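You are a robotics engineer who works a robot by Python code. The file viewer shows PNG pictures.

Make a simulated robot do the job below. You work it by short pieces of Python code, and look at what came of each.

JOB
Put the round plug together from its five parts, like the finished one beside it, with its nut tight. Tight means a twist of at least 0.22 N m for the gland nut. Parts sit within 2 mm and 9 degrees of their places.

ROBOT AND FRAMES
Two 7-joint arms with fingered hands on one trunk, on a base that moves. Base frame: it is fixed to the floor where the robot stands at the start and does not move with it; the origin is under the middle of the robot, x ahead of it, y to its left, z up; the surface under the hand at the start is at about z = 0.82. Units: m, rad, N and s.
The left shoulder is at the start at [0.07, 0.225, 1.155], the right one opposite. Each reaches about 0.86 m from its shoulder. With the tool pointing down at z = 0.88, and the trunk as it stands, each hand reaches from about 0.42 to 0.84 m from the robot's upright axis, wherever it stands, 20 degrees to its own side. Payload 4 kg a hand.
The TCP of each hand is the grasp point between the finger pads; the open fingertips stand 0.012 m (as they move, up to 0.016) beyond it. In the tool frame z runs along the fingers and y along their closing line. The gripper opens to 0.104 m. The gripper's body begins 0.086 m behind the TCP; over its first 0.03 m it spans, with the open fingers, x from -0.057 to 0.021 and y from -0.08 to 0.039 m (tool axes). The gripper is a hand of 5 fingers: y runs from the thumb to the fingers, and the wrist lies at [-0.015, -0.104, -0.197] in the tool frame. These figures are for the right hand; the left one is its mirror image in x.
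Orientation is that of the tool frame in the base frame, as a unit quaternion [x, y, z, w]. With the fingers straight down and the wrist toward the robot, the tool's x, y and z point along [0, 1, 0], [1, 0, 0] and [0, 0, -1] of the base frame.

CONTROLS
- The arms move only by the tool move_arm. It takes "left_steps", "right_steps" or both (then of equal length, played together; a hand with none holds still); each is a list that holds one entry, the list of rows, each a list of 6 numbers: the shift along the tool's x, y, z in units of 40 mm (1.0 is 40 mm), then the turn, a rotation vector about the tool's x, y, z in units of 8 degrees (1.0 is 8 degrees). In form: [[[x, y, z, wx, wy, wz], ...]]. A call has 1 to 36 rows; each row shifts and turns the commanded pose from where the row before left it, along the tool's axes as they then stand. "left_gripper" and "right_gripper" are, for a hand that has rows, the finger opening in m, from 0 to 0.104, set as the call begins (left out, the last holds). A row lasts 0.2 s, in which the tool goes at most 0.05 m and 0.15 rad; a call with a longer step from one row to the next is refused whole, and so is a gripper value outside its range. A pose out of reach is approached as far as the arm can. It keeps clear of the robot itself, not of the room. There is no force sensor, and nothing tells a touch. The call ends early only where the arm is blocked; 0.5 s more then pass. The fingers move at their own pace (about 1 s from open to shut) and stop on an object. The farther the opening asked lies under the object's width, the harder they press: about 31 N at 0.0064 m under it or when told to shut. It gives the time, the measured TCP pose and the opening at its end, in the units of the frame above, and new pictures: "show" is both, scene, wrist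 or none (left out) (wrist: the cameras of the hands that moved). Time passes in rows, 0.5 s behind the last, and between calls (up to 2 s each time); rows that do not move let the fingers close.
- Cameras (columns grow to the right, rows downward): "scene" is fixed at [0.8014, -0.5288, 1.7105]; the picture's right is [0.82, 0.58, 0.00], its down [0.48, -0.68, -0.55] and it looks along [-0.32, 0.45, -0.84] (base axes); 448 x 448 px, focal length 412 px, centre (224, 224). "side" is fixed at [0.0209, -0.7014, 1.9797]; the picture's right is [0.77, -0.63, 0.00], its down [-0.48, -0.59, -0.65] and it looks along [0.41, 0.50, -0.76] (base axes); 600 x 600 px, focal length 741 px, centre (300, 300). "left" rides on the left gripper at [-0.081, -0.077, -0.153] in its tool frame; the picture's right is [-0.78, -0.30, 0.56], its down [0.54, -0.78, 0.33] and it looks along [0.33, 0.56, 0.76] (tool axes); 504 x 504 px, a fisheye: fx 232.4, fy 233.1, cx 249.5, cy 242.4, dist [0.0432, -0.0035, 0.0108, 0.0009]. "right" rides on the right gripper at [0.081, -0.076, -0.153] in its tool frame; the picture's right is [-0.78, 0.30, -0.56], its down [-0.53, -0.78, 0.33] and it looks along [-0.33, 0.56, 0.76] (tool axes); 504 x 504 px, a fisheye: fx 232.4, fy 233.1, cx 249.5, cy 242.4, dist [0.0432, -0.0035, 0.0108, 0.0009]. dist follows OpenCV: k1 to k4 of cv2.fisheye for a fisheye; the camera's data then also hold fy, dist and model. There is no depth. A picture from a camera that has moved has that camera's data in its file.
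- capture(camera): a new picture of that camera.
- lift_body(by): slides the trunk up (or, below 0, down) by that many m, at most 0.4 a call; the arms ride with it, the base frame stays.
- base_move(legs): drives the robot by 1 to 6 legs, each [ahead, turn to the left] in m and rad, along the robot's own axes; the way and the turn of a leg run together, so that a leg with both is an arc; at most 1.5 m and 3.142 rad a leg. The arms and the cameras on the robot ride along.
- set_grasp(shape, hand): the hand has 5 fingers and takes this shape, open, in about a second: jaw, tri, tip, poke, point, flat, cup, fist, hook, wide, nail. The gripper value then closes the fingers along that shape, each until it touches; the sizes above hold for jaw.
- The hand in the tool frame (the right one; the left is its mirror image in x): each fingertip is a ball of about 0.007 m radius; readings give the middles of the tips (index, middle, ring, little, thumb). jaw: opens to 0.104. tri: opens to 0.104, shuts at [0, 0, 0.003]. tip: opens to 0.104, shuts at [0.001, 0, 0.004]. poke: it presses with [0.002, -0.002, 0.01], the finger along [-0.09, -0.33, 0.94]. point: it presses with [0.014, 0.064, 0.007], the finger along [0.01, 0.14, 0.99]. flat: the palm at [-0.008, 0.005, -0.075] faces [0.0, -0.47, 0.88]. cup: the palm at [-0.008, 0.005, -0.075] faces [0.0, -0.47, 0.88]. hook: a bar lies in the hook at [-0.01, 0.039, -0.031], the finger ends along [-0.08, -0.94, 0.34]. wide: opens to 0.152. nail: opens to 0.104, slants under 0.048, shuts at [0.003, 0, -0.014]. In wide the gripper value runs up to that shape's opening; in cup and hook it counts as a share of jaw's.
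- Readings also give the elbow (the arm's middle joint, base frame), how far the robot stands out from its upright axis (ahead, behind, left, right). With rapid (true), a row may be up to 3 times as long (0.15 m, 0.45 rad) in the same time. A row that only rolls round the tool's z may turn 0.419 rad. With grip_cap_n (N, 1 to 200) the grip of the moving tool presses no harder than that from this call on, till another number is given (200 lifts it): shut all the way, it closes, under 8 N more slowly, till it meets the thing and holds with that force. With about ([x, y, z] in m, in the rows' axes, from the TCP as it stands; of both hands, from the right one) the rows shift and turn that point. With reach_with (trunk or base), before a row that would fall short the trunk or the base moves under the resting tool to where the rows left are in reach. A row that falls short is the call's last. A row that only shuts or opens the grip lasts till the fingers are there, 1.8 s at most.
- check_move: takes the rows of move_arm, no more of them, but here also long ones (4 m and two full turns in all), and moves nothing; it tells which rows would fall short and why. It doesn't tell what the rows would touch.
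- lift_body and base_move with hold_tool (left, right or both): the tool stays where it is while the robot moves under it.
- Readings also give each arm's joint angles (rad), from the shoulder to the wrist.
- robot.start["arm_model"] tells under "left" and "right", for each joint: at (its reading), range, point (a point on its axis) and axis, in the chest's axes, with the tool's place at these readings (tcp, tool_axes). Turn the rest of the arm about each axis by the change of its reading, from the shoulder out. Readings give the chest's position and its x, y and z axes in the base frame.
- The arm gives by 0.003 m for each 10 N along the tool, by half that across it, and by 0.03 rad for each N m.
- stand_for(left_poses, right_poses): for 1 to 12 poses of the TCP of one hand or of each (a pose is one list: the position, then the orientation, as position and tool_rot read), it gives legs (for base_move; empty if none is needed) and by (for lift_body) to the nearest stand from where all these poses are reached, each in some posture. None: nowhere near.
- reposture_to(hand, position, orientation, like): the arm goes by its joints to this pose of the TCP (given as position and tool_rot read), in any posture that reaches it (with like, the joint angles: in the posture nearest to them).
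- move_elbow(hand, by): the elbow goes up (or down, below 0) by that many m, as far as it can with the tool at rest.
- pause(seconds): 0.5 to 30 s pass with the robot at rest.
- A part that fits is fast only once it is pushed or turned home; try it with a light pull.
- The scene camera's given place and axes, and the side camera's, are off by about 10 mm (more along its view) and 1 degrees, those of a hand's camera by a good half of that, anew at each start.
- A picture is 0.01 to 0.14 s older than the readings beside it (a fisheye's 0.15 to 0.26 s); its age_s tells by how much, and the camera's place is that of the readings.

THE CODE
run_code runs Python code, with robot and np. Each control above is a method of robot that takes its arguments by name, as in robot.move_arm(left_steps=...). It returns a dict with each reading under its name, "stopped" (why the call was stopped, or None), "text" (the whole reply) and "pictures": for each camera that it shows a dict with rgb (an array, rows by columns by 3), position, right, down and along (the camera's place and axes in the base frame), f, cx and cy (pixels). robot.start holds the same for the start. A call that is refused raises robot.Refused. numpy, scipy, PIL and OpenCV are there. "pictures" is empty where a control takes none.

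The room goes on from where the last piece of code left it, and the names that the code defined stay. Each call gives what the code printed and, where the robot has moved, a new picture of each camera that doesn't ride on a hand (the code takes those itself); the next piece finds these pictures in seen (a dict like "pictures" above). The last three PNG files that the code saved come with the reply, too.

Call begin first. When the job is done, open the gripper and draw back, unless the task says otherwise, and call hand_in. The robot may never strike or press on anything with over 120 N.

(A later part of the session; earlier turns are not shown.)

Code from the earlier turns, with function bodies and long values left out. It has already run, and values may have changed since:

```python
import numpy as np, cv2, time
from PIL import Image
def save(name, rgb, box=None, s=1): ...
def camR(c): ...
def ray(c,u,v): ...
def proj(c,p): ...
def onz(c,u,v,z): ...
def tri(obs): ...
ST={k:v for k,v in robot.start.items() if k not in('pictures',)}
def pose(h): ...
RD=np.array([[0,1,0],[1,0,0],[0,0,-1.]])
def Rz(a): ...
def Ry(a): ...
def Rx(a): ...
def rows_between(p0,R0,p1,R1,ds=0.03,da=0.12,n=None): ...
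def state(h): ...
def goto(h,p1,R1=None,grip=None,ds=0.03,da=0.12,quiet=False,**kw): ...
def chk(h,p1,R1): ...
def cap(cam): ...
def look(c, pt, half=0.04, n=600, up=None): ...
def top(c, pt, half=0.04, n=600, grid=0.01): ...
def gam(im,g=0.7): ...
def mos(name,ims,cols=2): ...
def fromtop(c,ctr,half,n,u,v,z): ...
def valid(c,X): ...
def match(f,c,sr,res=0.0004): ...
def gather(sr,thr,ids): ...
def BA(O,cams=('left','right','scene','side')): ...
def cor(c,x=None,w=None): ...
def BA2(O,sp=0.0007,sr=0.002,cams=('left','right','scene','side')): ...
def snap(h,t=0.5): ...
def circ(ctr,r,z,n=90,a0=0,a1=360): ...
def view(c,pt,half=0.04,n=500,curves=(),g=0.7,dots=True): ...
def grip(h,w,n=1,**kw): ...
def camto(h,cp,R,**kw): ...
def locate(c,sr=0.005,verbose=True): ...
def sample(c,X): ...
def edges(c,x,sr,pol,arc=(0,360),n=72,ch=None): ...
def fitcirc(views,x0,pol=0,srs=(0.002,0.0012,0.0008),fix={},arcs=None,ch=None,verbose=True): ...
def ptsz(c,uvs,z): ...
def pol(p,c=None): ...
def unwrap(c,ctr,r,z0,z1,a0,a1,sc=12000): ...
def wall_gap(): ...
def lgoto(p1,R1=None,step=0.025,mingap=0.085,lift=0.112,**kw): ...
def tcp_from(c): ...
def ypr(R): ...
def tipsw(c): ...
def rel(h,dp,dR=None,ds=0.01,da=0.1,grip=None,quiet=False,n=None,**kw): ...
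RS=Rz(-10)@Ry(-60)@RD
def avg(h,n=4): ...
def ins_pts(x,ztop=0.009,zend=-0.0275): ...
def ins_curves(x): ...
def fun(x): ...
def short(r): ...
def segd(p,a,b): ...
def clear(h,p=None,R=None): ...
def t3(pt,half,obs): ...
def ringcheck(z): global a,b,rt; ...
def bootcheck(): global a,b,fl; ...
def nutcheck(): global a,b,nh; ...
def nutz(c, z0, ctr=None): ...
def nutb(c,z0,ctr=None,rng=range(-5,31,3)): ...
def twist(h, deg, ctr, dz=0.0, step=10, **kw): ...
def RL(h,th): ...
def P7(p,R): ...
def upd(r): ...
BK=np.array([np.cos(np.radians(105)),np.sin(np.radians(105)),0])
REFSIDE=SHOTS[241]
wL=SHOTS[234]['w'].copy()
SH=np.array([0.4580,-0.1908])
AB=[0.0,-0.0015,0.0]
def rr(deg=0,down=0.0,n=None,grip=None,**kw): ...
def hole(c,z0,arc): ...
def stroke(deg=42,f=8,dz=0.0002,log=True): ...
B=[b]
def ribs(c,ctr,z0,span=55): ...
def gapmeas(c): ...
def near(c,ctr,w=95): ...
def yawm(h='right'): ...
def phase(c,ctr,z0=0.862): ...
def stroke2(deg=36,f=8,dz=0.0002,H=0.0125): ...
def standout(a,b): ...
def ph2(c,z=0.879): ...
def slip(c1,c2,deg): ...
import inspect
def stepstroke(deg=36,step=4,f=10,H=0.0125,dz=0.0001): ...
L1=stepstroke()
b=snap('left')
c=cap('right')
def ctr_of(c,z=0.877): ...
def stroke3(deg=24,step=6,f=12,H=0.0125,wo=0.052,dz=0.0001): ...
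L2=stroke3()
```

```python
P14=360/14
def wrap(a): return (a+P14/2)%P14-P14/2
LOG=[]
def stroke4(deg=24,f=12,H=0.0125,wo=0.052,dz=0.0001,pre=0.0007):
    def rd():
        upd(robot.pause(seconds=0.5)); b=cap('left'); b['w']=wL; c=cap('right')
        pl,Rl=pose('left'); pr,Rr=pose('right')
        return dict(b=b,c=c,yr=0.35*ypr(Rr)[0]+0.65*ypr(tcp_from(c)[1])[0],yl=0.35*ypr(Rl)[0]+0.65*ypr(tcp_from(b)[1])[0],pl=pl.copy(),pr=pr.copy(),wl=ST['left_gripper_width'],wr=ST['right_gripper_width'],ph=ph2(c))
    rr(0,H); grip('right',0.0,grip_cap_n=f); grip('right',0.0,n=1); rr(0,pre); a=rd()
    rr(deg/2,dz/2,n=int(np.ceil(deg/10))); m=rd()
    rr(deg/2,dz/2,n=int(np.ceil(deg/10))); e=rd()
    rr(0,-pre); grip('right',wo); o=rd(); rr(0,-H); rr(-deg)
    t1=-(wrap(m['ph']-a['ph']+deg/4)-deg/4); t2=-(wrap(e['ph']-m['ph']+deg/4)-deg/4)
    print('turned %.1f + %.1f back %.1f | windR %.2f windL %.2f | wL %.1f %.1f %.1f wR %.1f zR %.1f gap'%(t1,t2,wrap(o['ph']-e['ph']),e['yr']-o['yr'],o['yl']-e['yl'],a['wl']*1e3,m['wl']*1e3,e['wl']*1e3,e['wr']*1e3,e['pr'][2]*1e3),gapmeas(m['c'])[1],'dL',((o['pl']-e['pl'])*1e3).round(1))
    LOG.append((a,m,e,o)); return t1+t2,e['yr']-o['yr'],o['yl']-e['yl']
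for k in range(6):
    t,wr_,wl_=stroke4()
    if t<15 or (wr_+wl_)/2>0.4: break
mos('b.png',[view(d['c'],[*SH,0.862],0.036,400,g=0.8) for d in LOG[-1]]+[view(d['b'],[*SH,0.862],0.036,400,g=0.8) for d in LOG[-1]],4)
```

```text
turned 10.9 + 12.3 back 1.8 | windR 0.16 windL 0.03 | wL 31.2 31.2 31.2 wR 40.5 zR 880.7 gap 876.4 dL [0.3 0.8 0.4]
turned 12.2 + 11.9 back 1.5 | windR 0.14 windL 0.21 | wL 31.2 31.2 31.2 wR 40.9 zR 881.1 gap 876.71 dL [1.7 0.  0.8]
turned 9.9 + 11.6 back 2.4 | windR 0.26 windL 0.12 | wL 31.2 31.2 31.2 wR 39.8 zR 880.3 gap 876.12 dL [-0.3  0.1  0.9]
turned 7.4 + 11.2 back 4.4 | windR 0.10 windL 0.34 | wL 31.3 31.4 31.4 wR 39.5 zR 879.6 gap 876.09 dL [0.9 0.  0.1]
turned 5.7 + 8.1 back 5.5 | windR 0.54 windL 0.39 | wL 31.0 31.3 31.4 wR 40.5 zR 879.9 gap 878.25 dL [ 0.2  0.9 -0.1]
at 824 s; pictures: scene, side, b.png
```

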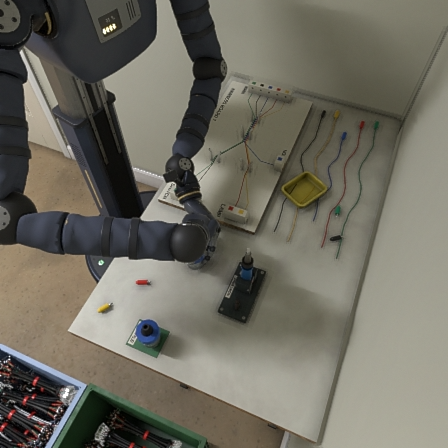

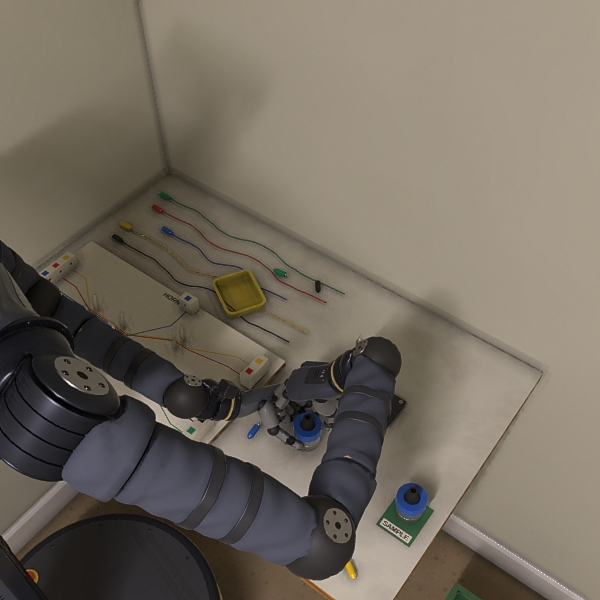

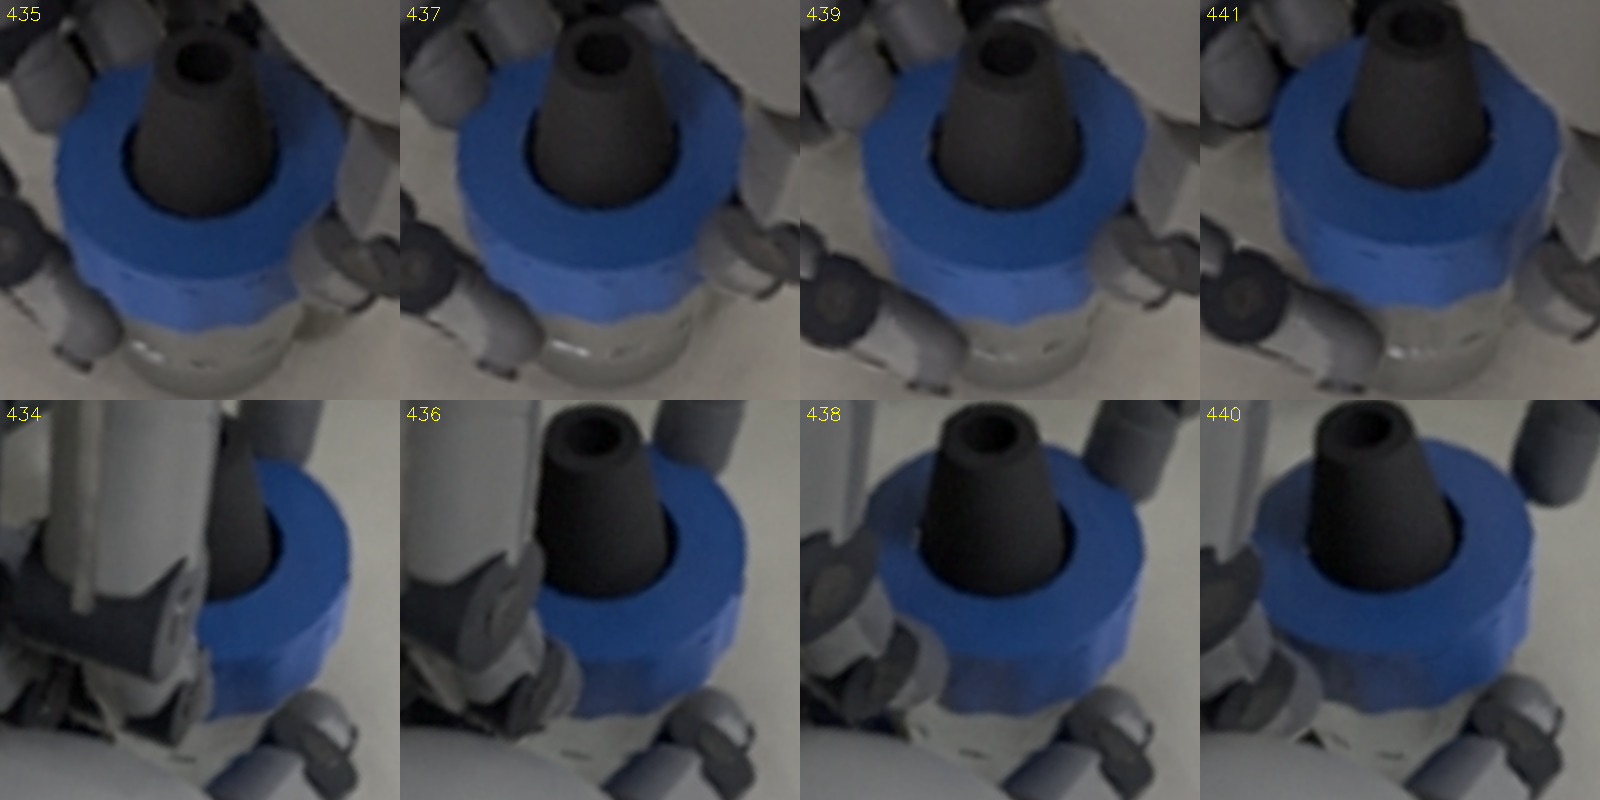

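```python
b=snap('left'); b['w']=wL; c=cap('right'); state('right'); state('left'); print(ST['left_fingertips'])
rr(24); b2=snap('left'); b2['w']=wL; c2=cap('right'); rr(-24)
print(standout(c,b2),standout(c2,b2))
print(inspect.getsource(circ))
cv=[circ([*SH,0.8995],0.0042),circ([*SH,0.877],0.0131),circ([*SH,0.819],0.018)] if 'r' in inspect.signature(circ).parameters and len(inspect.signature(circ).parameters)>=2 else []
mos('a.png',[view(x,[*SH,0.862],0.055,530,g=0.7,curves=cv) for x in (b2,c,c2)],3)
```

```text
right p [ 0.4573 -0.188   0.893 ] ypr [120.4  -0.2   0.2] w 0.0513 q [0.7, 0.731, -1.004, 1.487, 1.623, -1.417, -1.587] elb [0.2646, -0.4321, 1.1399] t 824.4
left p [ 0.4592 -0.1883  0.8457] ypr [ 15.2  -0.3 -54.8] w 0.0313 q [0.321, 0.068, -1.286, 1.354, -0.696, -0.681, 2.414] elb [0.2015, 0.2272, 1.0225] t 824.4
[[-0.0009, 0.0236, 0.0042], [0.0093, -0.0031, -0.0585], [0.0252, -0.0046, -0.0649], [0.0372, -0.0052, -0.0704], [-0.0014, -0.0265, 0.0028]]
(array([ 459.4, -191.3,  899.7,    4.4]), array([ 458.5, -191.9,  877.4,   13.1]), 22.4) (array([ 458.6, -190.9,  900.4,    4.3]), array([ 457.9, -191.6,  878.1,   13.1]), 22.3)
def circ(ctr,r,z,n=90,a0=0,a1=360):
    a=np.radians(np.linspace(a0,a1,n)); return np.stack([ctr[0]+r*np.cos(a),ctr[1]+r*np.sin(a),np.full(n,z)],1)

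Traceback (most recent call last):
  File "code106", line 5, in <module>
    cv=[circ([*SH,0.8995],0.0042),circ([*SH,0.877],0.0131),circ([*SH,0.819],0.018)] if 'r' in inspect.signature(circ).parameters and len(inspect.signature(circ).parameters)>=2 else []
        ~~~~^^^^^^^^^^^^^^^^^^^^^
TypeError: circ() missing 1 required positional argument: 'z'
at 827 s; pictures: scene, side
```

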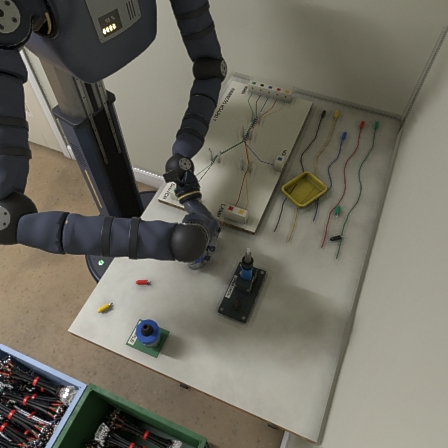

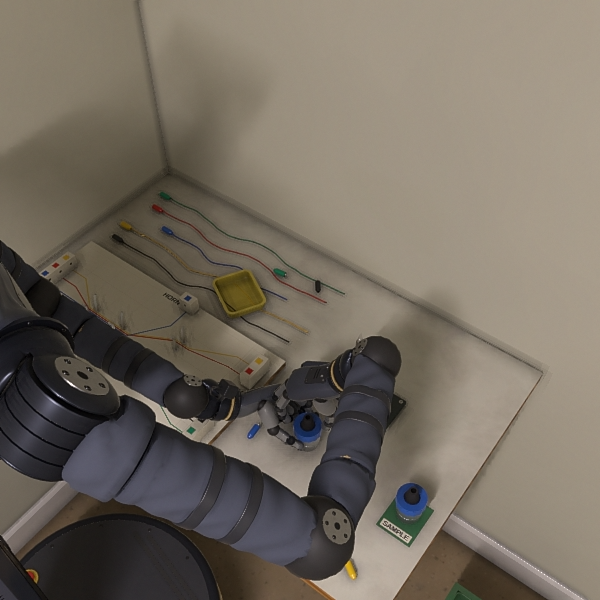

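```python
cv=[circ(SH,0.0042,0.8995,30),circ(SH,0.0131,0.877,50),circ(SH,0.018,0.819,60)]
mos('a.png',[view(x,[*SH,0.862],0.055,530,g=0.7,curves=cv) for x in (b2,c,c2)],3)
```

```text
at 827 s; pictures: a.png
```

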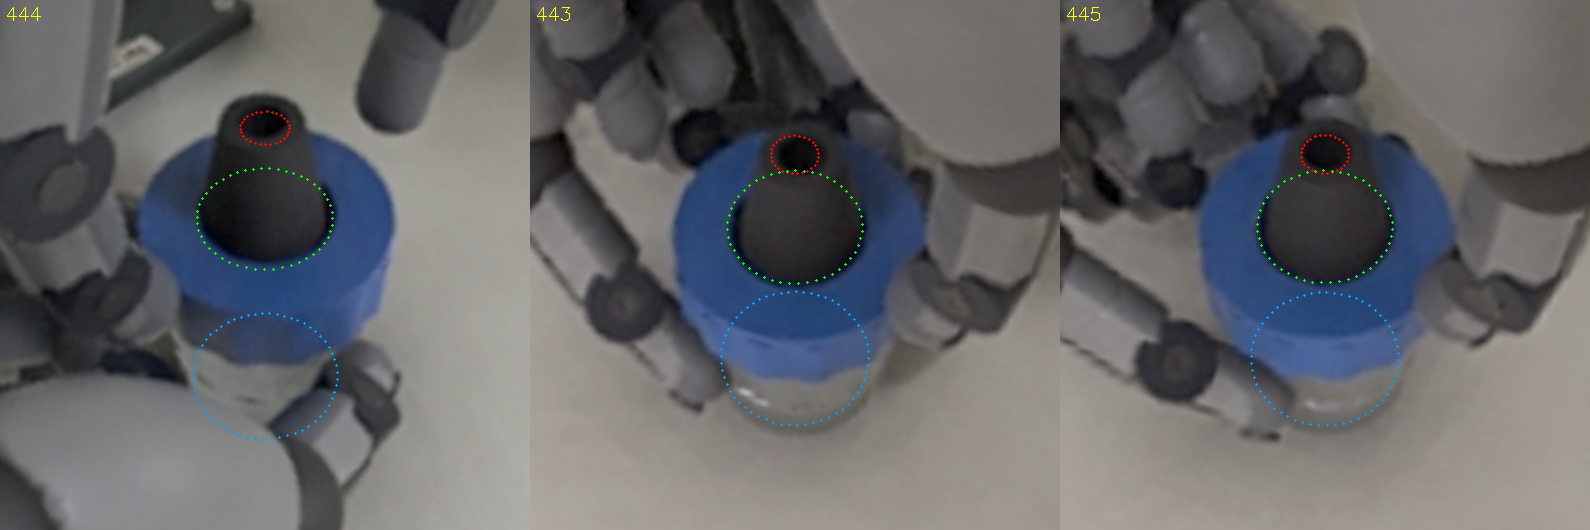

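```python
grip('left',0.0,n=3,grip_cap_n=31); state('left')
def tighten(deg=24,step=4,f=18,H=0.0135,wo=0.052,lim=0.9):
    L=[]
    def log(tag,cmd):
        b=snap('left',0.5); b['w']=wL
        c=cap('right')
        pl,Rl=pose('left'); pr,Rr=pose('right')
        d=dict(tag=tag,cmd=cmd,b=b,c=c,yr=0.35*ypr(Rr)[0]+0.65*ypr(tcp_from(c)[1])[0],yl=0.35*ypr(Rl)[0]+0.65*ypr(tcp_from(b)[1])[0],pl=pl.copy(),wl=ST['left_gripper_width'],wr=ST['right_gripper_width'],tl=np.array(ST['left_fingertips']),tr=np.array(ST['right_fingertips']),ph=ph2(c,0.8775))
        L.append(d); d['lag']=d['yr']-L[0]['yr']+cmd; d['lagL']=L[0]['yl']-d['yl']
        print('%-5s cmd %4.1f lagR %.2f lagL %.2f pL'%(tag,cmd,d['lag'],d['lagL']),(pl*1000).round(1),'zR %.1f wL %.1f wR %.1f phR %.1f'%(pr[2]*1e3,d['wl']*1000,d['wr']*1000,d['ph']),'tipsL',(d['tl'][[0,4]]*1000).round(1).tolist(),'xR',(d['tr'][[0,1,4],0]*1000).round(1))
        return d
    rr(0,H); log('open',0)
    grip('right',0.0,grip_cap_n=f); grip('right',0.0,n=1); rr(0,0.0007); log('grip',0)
    n=int(round(deg/step)); done=0
    for i in range(n):
        rr(step,0,n=1); done+=step; d=log('turn',done)
        if (d['lag']-0.15+d['lagL'])/2>lim: break
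    rr(0,-0.0007); grip('right',0.0,n=2,grip_cap_n=4); grip('right',wo); log('open',done); rr(0,-H); rr(-done)
    return L
L3=tighten()
mos('b.png',[view(d['c'],[*SH,0.862],0.036,400,g=0.8) for d in L3[1:]],4)
mos('a.png',[view(d['b'],[*SH,0.858],0.036,400,g=0.8) for d in L3[1:]],4)
```

```text
left p [ 0.4593 -0.1885  0.8463] ypr [ 15.2  -0.3 -55. ] w 0.0306 q [0.323, 0.068, -1.286, 1.356, -0.698, -0.681, 2.414] elb [0.2015, 0.2272, 1.0225] t 827.6
open  cmd  0.0 lagR 0.00 lagL 0.00 pL [ 459.  -188.3  846. ] zR 880.1 wL 30.4 wR 52.0 phR 6.0 tipsL [[0.2, 23.7, 3.7], [-1.5, -24.6, 3.2]] xR [ 7.9 -8.9  0.1]
grip  cmd  0.0 lagR -0.05 lagL 0.00 pL [ 459.  -188.2  846.4] zR 879.8 wL 29.8 wR 39.5 phR 6.8 tipsL [[1.6, 23.5, 4.0], [-0.1, -25.2, 3.1]] xR [ 9.4 -9.2  1.1]
turn  cmd  4.0 lagR 0.28 lagL 0.10 pL [ 459.1 -188.   846.6] zR 879.6 wL 29.9 wR 39.1 phR 4.5 tipsL [[1.6, 23.5, 4.0], [1.0, -25.3, 2.7]] xR [ 9.4 -9.5  0.5]
turn  cmd  8.0 lagR 0.44 lagL 0.36 pL [ 458.2 -188.8  845.8] zR 879.9 wL 30.0 wR 39.0 phR 2.9 tipsL [[1.2, 24.1, 3.8], [2.4, -25.1, 3.3]] xR [10.  -7.6 -1.7]
turn  cmd 12.0 lagR 0.53 lagL 0.53 pL [ 458.1 -189.   845.8] zR 879.8 wL 30.8 wR 39.1 phR 25.3 tipsL [[0.7, 25.2, 3.9], [2.3, -23.1, 2.4]] xR [10.  -7.6 -0.8]
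turn  cmd 16.0 lagR 0.85 lagL 0.57 pL [ 457.8 -188.5  846.8] zR 880.0 wL 31.3 wR 38.1 phR 21.3 tipsL [[0.7, 25.2, 3.9], [2.3, -23.1, 2.4]] xR [10.3 -7.6 -0.8]
turn  cmd 20.0 lagR 0.64 lagL 0.69 pL [ 457.7 -188.2  846.5] zR 879.8 wL 31.2 wR 38.3 phR 17.4 tipsL [[0.7, 25.2, 3.9], [0.7, -23.9, 2.8]] xR [10.1 -7.6  0.9]
turn  cmd 24.0 lagR 0.69 lagL 0.81 pL [ 457.8 -188.2  846.4] zR 880.3 wL 31.2 wR 37.5 phR 13.0 tipsL [[0.7, 25.2, 3.9], [2.1, -23.8, 2.8]] xR [  9.3 -10.    0.9]
open  cmd 24.0 lagR -0.09 lagL -0.05 pL [ 457.7 -188.2  845.5] zR 879.4 wL 31.2 wR 51.9 phR 20.1 tipsL [[1.1, 25.4, 4.1], [-3.2, -24.9, 3.1]] xR [ 8.6 -8.7 -1.2]
at 843 s; pictures: scene, side, b.png, a.png
```

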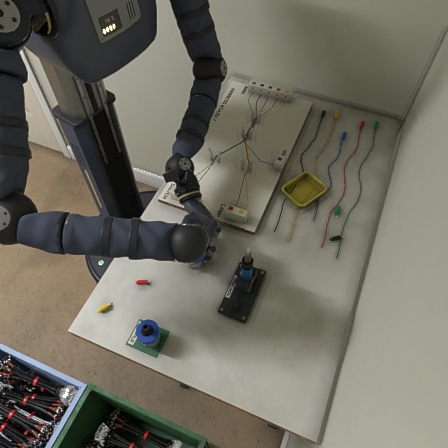

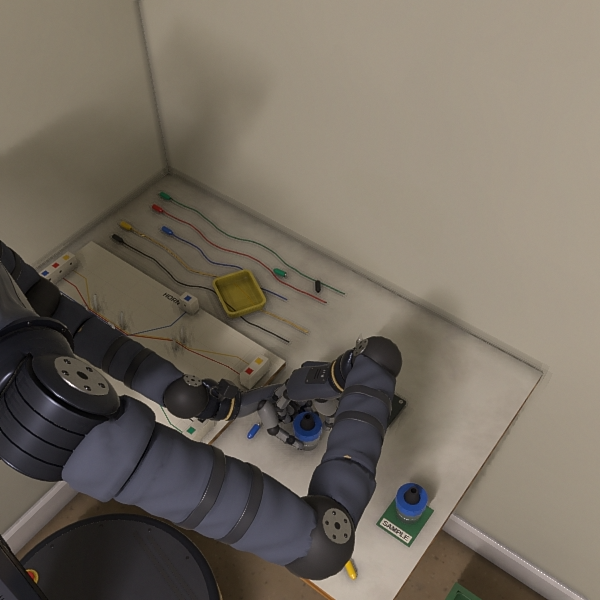

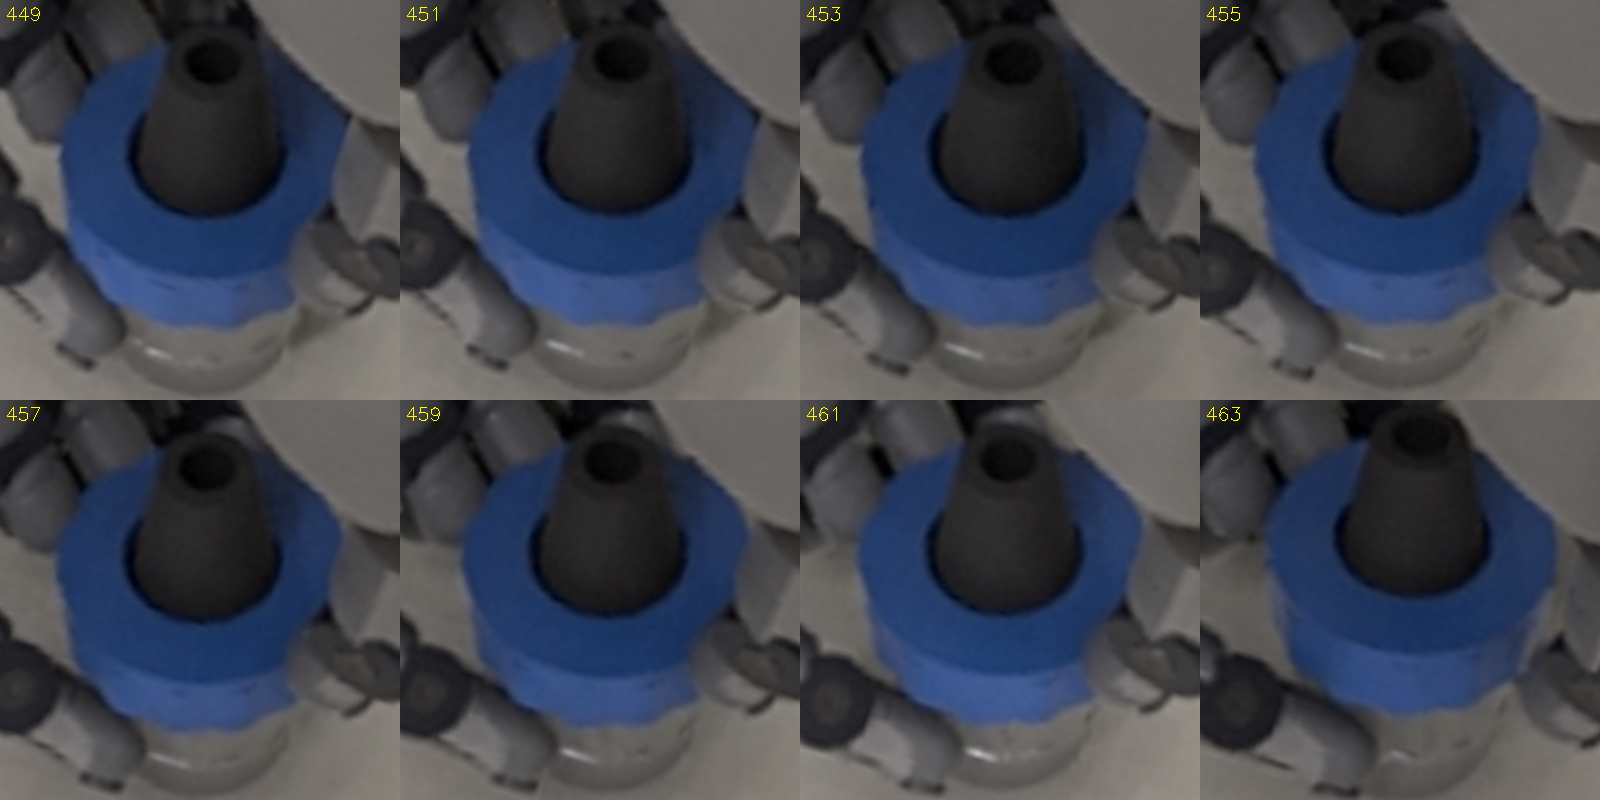

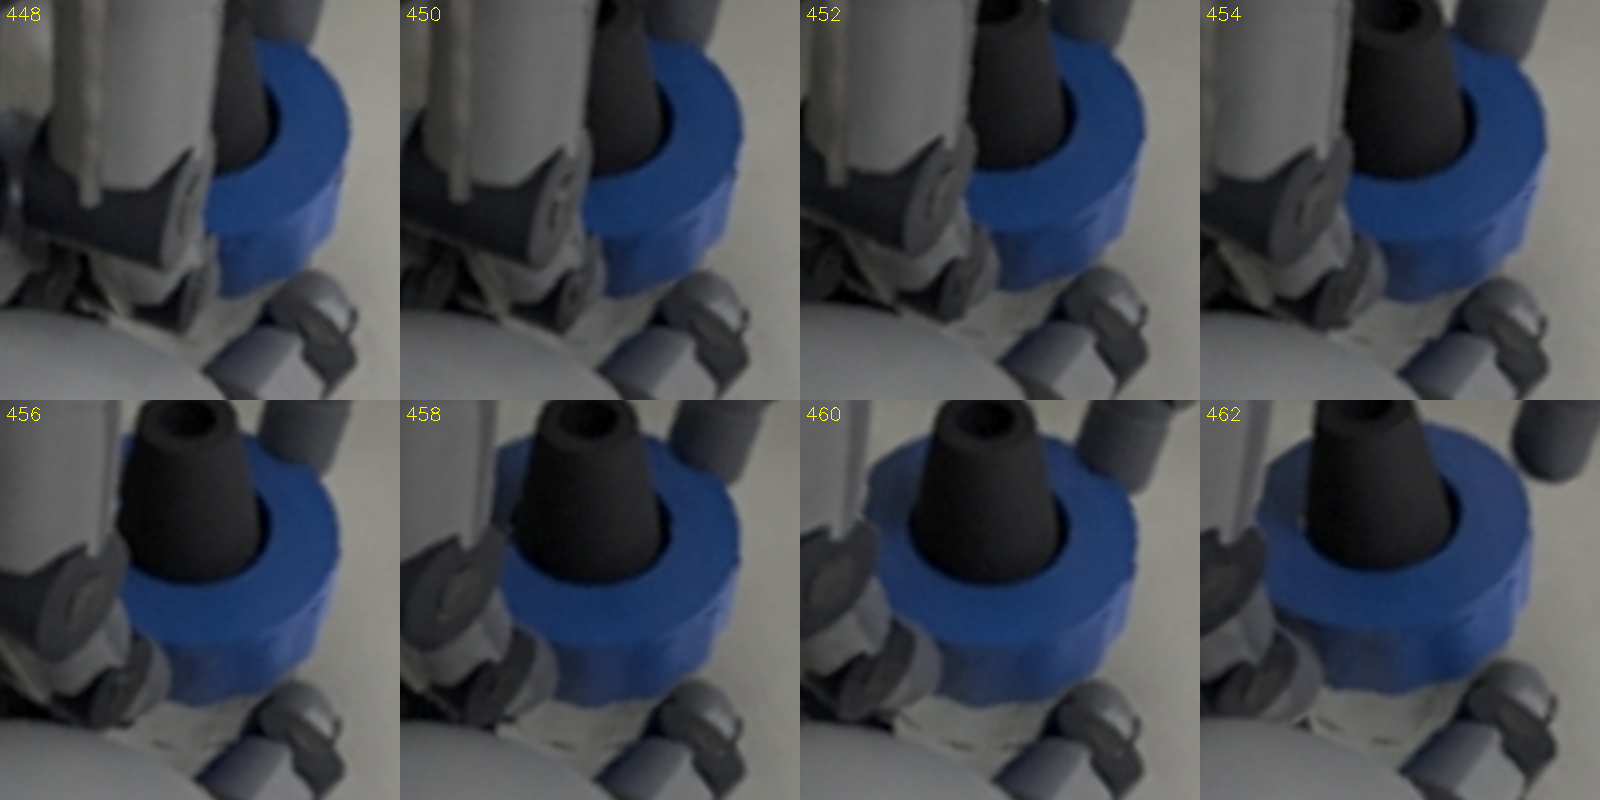

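```python
print(np.round(ypr(RS),1), np.round(RS,2)); print(REFSIDE['tp'],np.round(ypr(REFSIDE['tR']),1),REFSIDE['position'])
rel('right',[0,0,0.06],ds=0.015); print(clear('right'))
print(chk('right',[0.46,-0.26,1.0],Rz(80)@RD))
```

```text
[-10. -60.   0.] [[ 0.17  0.49  0.85]
 [ 0.98 -0.09 -0.15]
 [ 0.    0.87 -0.5 ]]
[ 0.4191 -0.291   0.9048] [  2.6 -60.2  -0.1] [ 0.2461 -0.2184  0.9137]
right p [ 0.4582 -0.1891  0.9533] ypr [120.5   0.2   0.1] w 0.0524 q [0.768, 0.787, -0.972, 1.611, 1.677, -1.489, -1.477] elb [0.2678, -0.4477, 1.1633] t 844.7
{'fore': np.float64(0.149), 'hand': np.float64(0.078), 'cam': np.float64(0.164), 'wall': 0.327}
every row is in reach
right fingertips at the last pose, as now bent (base frame): [[0.457, -0.226, 0.995], [0.474, -0.229, 0.995], [0.483, -0.271, 1.054], [0.494, -0.274, 1.061], [0.454, -0.293, 0.996]]
at 845 s; pictures: scene, side
```

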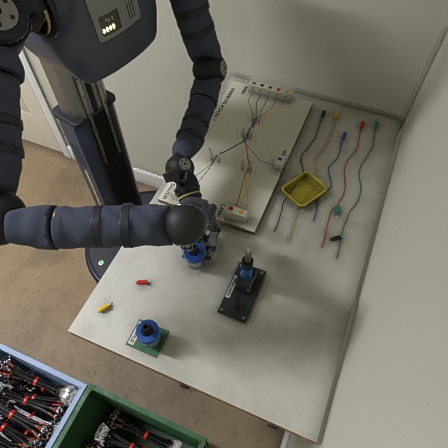

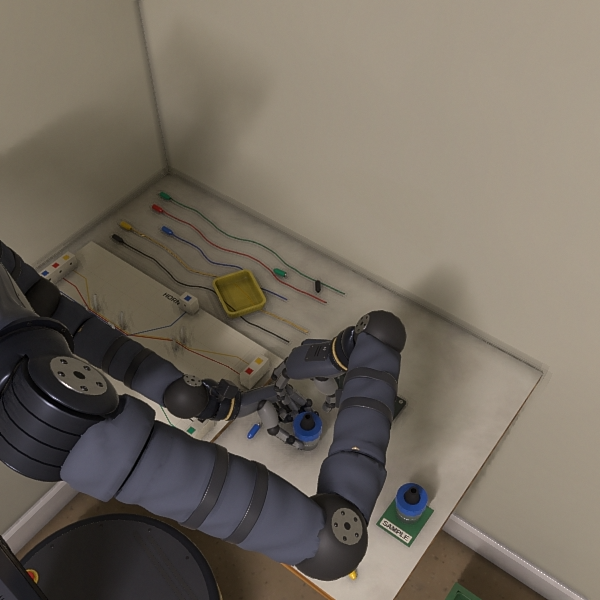

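```python
goto('right',[0.46,-0.26,1.01],Rz(80)@RD,quiet=True); print(clear('right'))
goto('right',[0.47,-0.34,1.03],Rz(40)@RD,quiet=True)
goto('right',[0.45,-0.33,1.02],Rz(15)@Ry(-30)@RD,quiet=True)
goto('right',[0.43,-0.31,1.0],RS,quiet=True)
goto('right',[0.43,-0.31,0.915],RS,ds=0.015)
upd(robot.pause(seconds=0.5)); s1=avg('right',4)
mos('a.png',[view(s1,[*SH,0.86],0.06,800,g=0.7),view(REFSIDE,[*SH,0.86],0.06,800,g=0.7)],2)
```

```text
{'fore': np.float64(0.27), 'hand': np.float64(0.106), 'cam': np.float64(0.28), 'wall': 0.334}
err mm [ 2.2 -1.  -0.7] deg [-0.17 -0.36 -0.48]
right p [ 0.4322 -0.311   0.9143] ypr [-10.3 -60.4  -0.2] w 0.0523 q [0.401, 1.0, -1.724, 1.801, -1.288, -1.658, 2.327] elb [0.1621, -0.4941, 1.1488] t 853.2
at 854 s; pictures: scene, side, a.png
```

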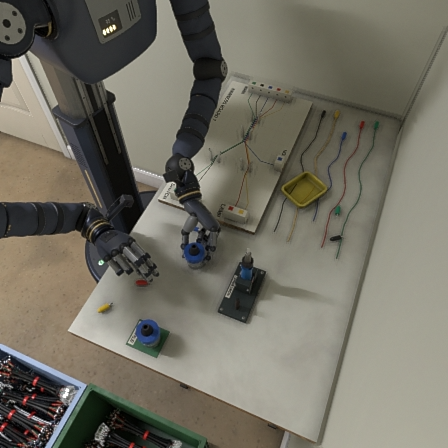

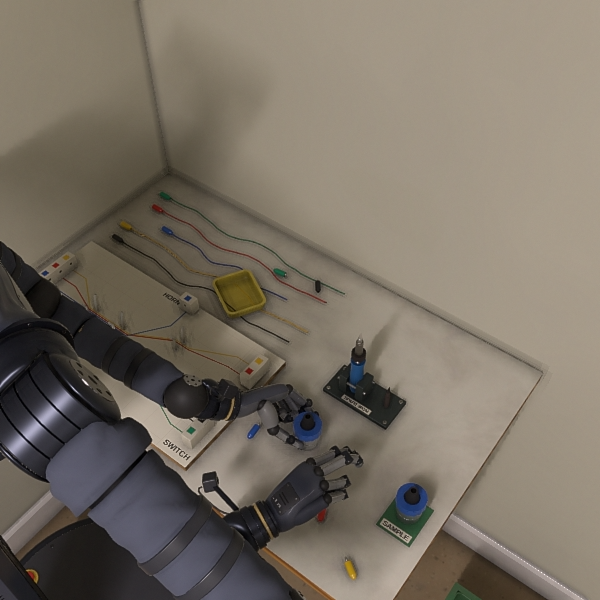

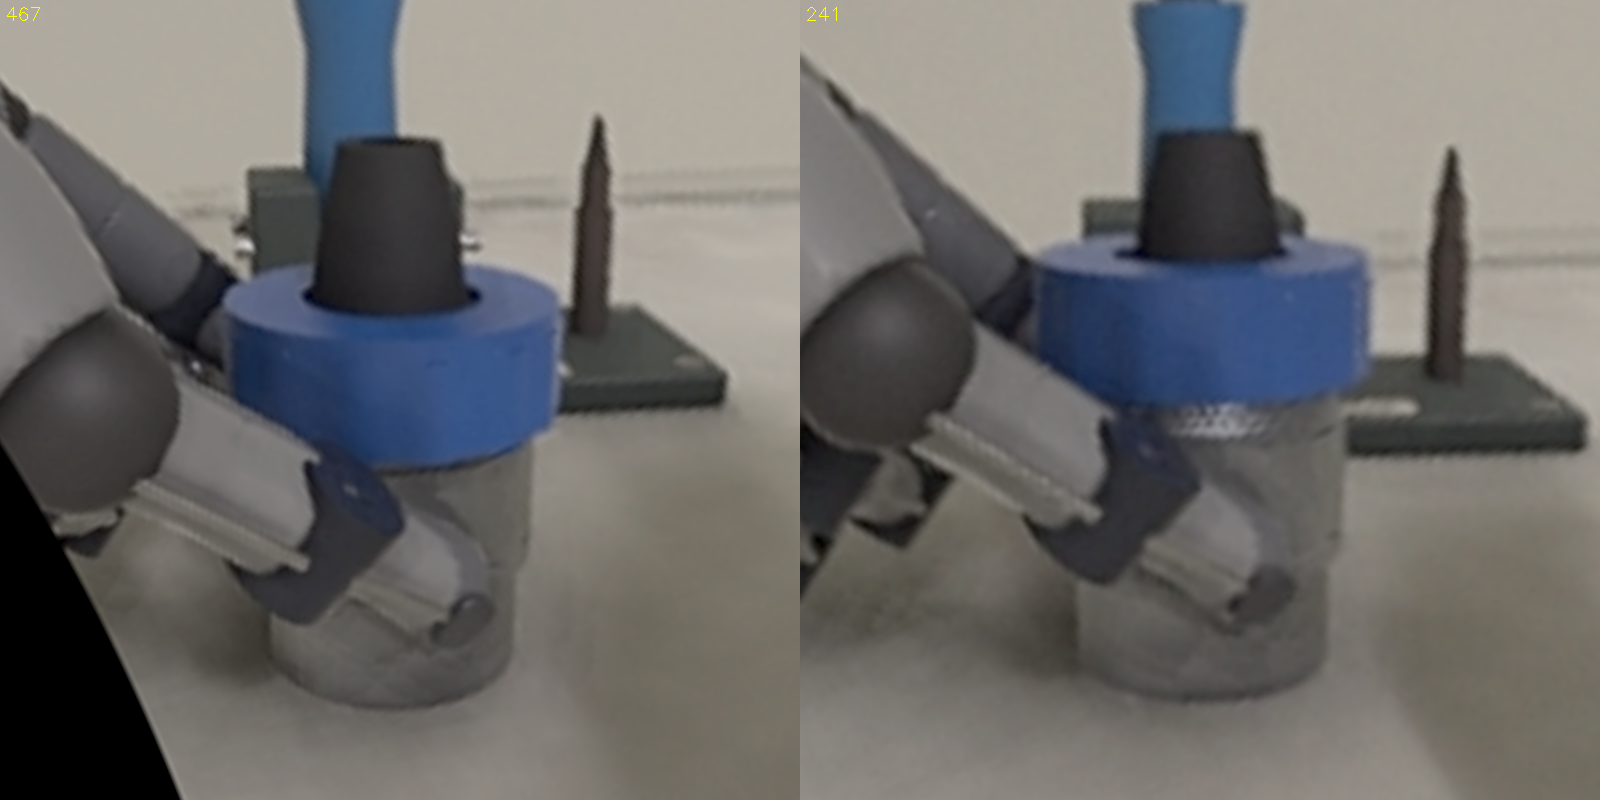

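```python
goto('right',REFSIDE['tp'],REFSIDE['tR'],ds=0.01)
upd(robot.pause(seconds=0.5)); s2=avg('right',6)
def curves(ctr,z0=0.819):
    return [circ(ctr,0.018,z0,60),circ(ctr,0.0245,z0+0.0385,60),circ(ctr,0.0245,z0+0.058,60),circ(ctr,0.0075,z0+0.0805,30)]
mos('a.png',[view(s2,[*SH,0.86],0.05,800,g=0.7),view(s2,[*SH,0.86],0.05,800,g=0.7,curves=curves(SH))],2)
```

```text
err mm [-0.8 -0.1  1.6] deg [0.28 0.01 0.16]
right p [ 0.4183 -0.2911  0.9064] ypr [  2.3 -60.2   0.5] w 0.0523 q [0.435, 1.037, -1.819, 1.751, -1.45, -1.546, 2.459] elb [0.1626, -0.499, 1.1654] t 854.8
at 855 s; pictures: scene, side, a.png
```

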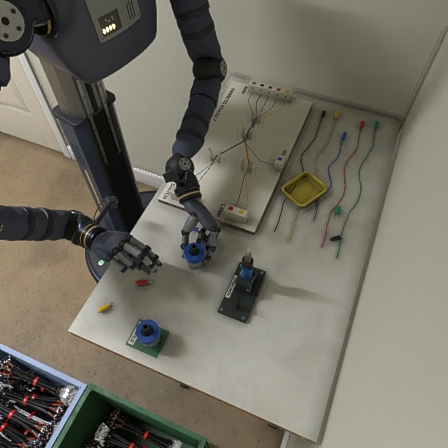

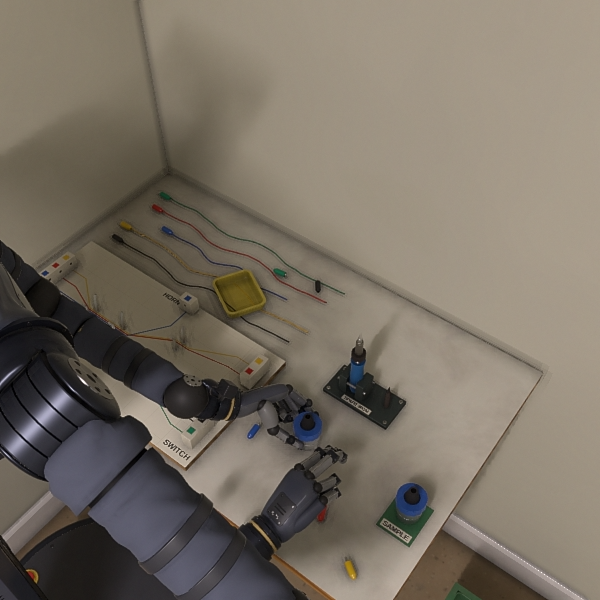

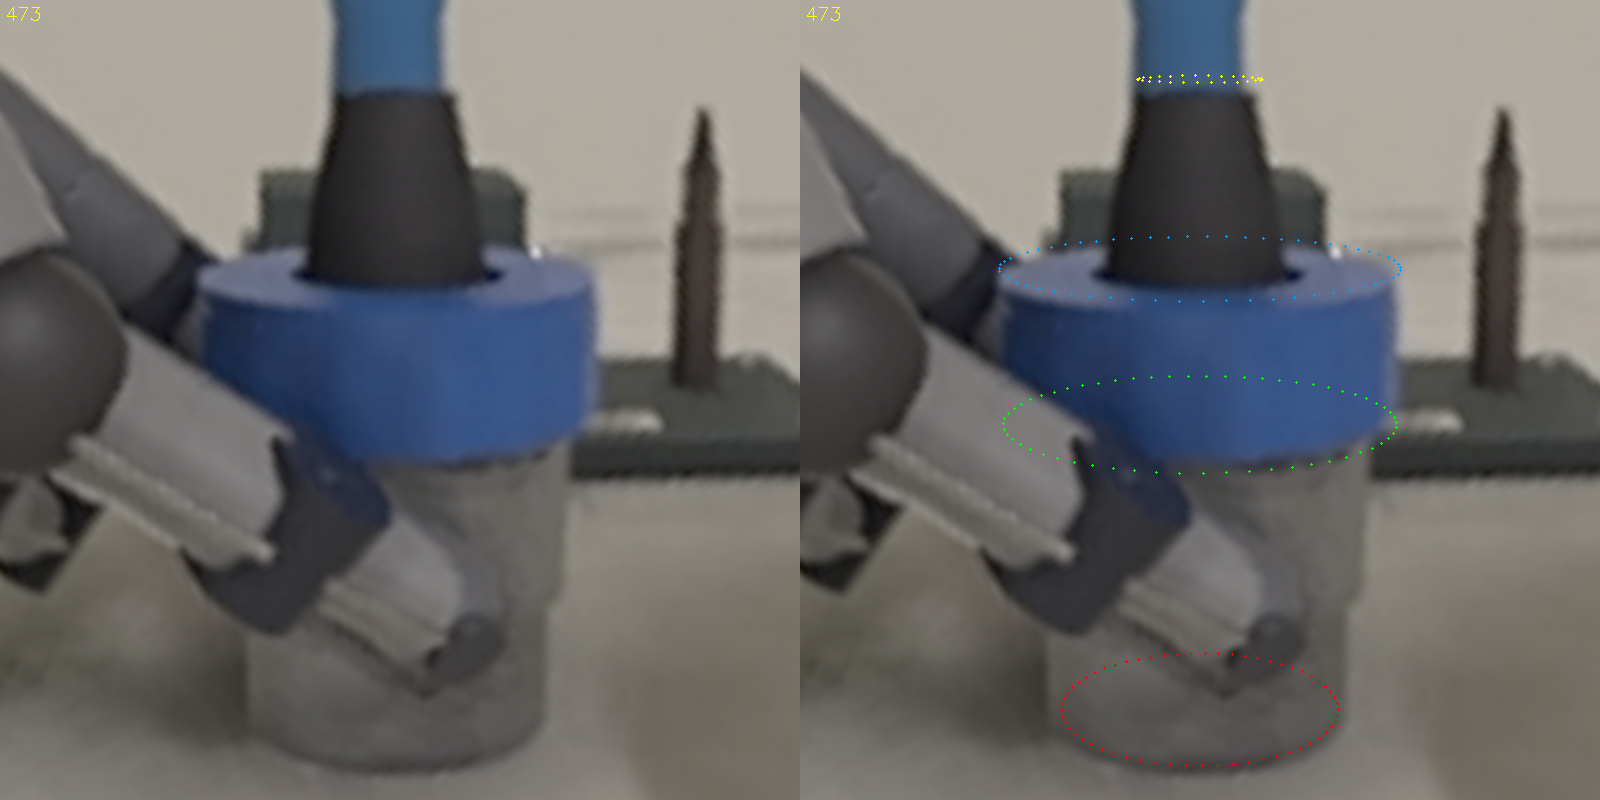

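```python
grip('left',0.0,n=3,grip_cap_n=10); grip('left',0.0,n=3,grip_cap_n=3); state('left')
grip('left',0.045,n=3); s3=snap('right')
grip('left',0.07,n=3); s4=snap('right'); b=cap('left'); b['w']=wL; state('left'); print(ST['left_fingertips'],BK)
mos('a.png',[view(s3,[*SH,0.86],0.07,530,g=0.7),view(s4,[*SH,0.86],0.07,530,g=0.7),view(b,[*SH,0.86],0.07,530,g=0.7)],3)
```

```text
left p [ 0.4576 -0.1872  0.8468] ypr [ 15.2  -0.2 -55. ] w 0.0355 q [0.321, 0.068, -1.286, 1.356, -0.698, -0.681, 2.414] elb [0.2007, 0.2278, 1.0175] t 857.4
left p [ 0.4577 -0.1872  0.8467] ypr [ 15.4  -0.4 -54.9] w 0.0715 q [0.321, 0.068, -1.286, 1.356, -0.696, -0.681, 2.414] elb [0.2007, 0.2278, 1.0175] t 861.2
[[-0.0005, 0.042, 0.0038], [0.0093, -0.0044, -0.0465], [0.0245, -0.0074, -0.0551], [0.036, -0.0083, -0.0619], [0.0006, -0.0431, 0.003]] [-0.2588  0.9659  0.    ]
at 861 s; pictures: scene, side, a.png
```

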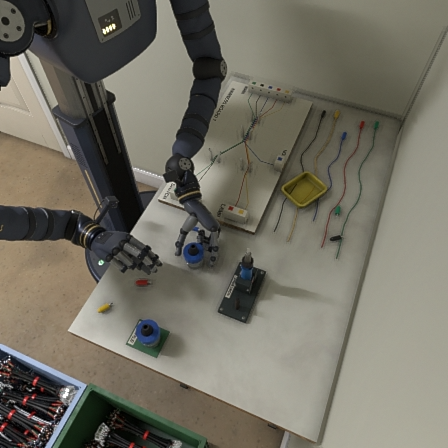

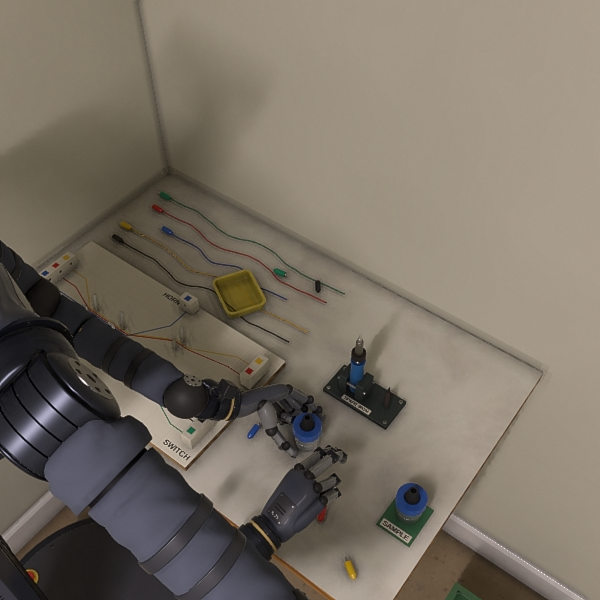

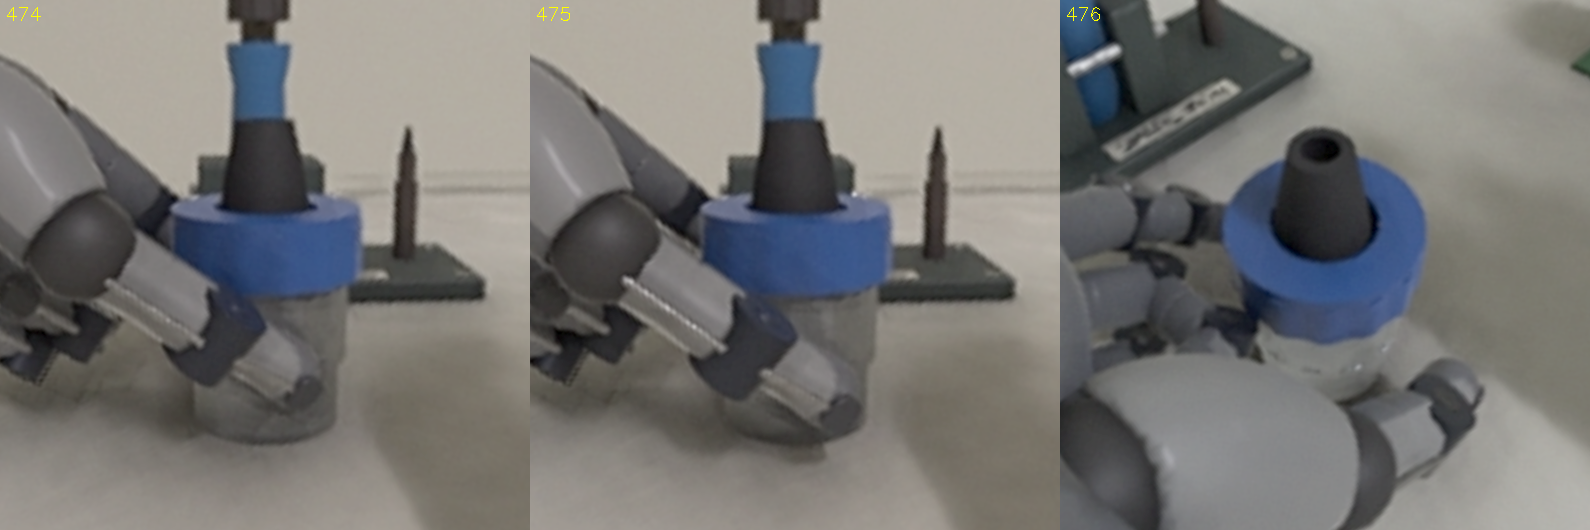

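```python
rel('left',BK*0.012+np.array([0,0,0.002]),ds=0.004)
s5=snap('right')
rel('left',BK*0.006+np.array([0,0,0.02]),ds=0.006)
s6=snap('right'); b=cap('left'); b['w']=wL
print(wall_gap())
mos('a.png',[view(s5,[*SH,0.87],0.08,530,g=0.7),view(s6,[*SH,0.87],0.08,530,g=0.7),view(b,[*SH,0.86],0.07,530,g=0.7)],3)
```

```text
left p [ 0.455  -0.1776  0.8476] ypr [ 15.3  -0.3 -54.9] w 0.0715 q [0.311, 0.103, -1.281, 1.4, -0.689, -0.684, 2.403] elb [0.1962, 0.237, 1.0189] t 862.5
left p [ 0.4542 -0.1712  0.8676] ypr [ 15.2  -0.4 -55. ] w 0.0715 q [0.33, 0.141, -1.295, 1.497, -0.621, -0.74, 2.351] elb [0.2025, 0.2517, 1.0227] t 864.2
0.2348957
at 865 s; pictures: scene, side, a.png
```

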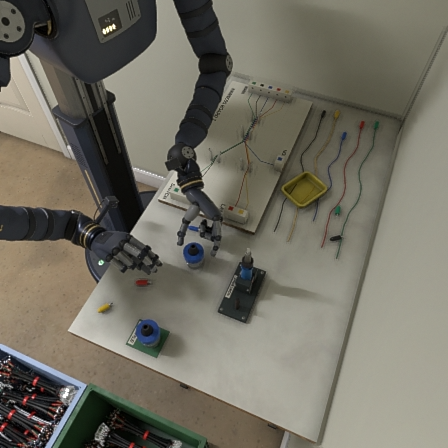

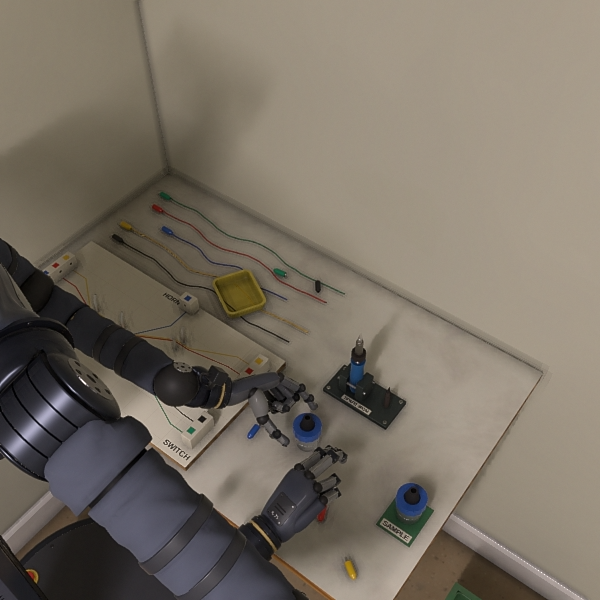

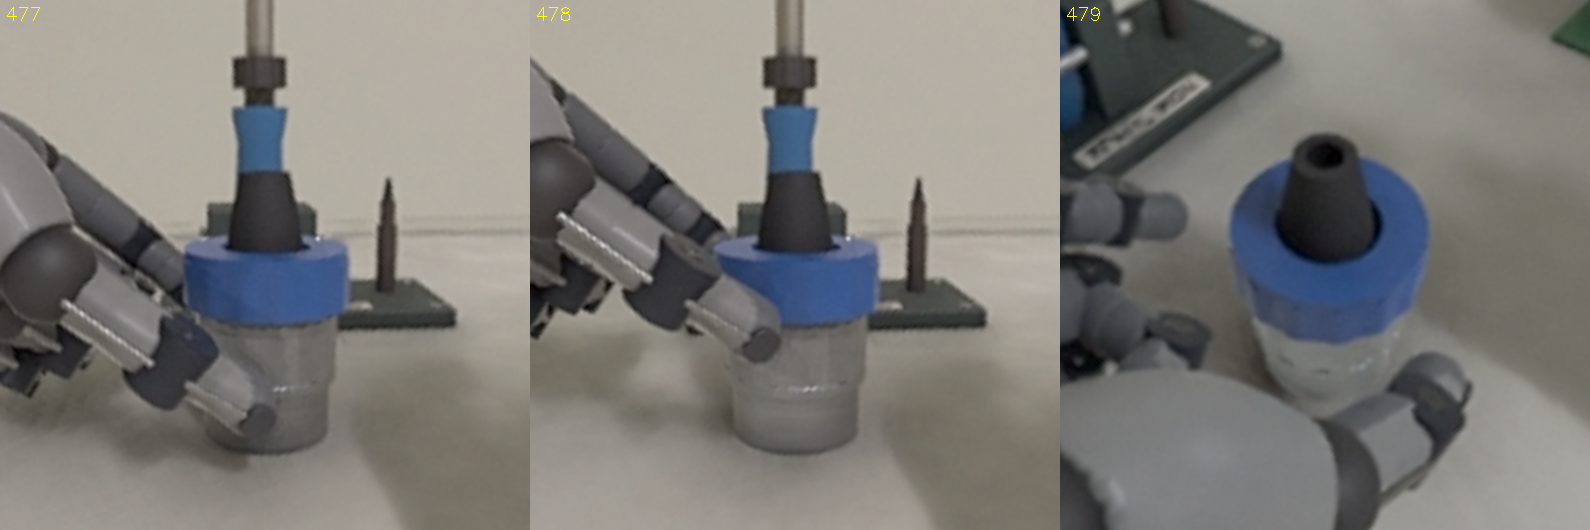

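```python
rel('left',BK*0.02+np.array([0,0,0.06]),ds=0.012)
rel('left',BK*0.05+np.array([-0.01,0,0.07]),ds=0.02); print(wall_gap(),clear('left'))
upd(robot.pause(seconds=0.5)); s7=avg('right',6)
b=cap('left'); b['w']=wL
SA=np.array([0.498,-0.401])
mos('a.png',[view(s7,[*SH,0.86],0.05,800,g=0.7),view(s7,[*SA,0.865],0.05,800,g=0.7)],2)
Image.fromarray(s7['rgb']).save('b.png')
```

```text
left p [ 0.4486 -0.1513  0.928 ] ypr [ 15.3  -0.4 -54.8] w 0.0715 q [0.363, 0.232, -1.29, 1.756, -0.466, -0.892, 2.211] elb [0.2126, 0.2854, 1.0284] t 866.2
left p [ 0.4246 -0.1035  0.9987] ypr [ 15.3  -0.4 -54.8] w 0.0715 q [0.384, 0.387, -1.269, 2.091, -0.346, -1.068, 2.117] elb [0.2146, 0.3332, 1.0446] t 867.7
0.15757560000000004 {'fore': np.float64(0.338), 'hand': np.float64(0.162), 'cam': np.float64(0.295), 'wall': 0.351}
at 868 s; pictures: scene, side, a.png, b.png
```

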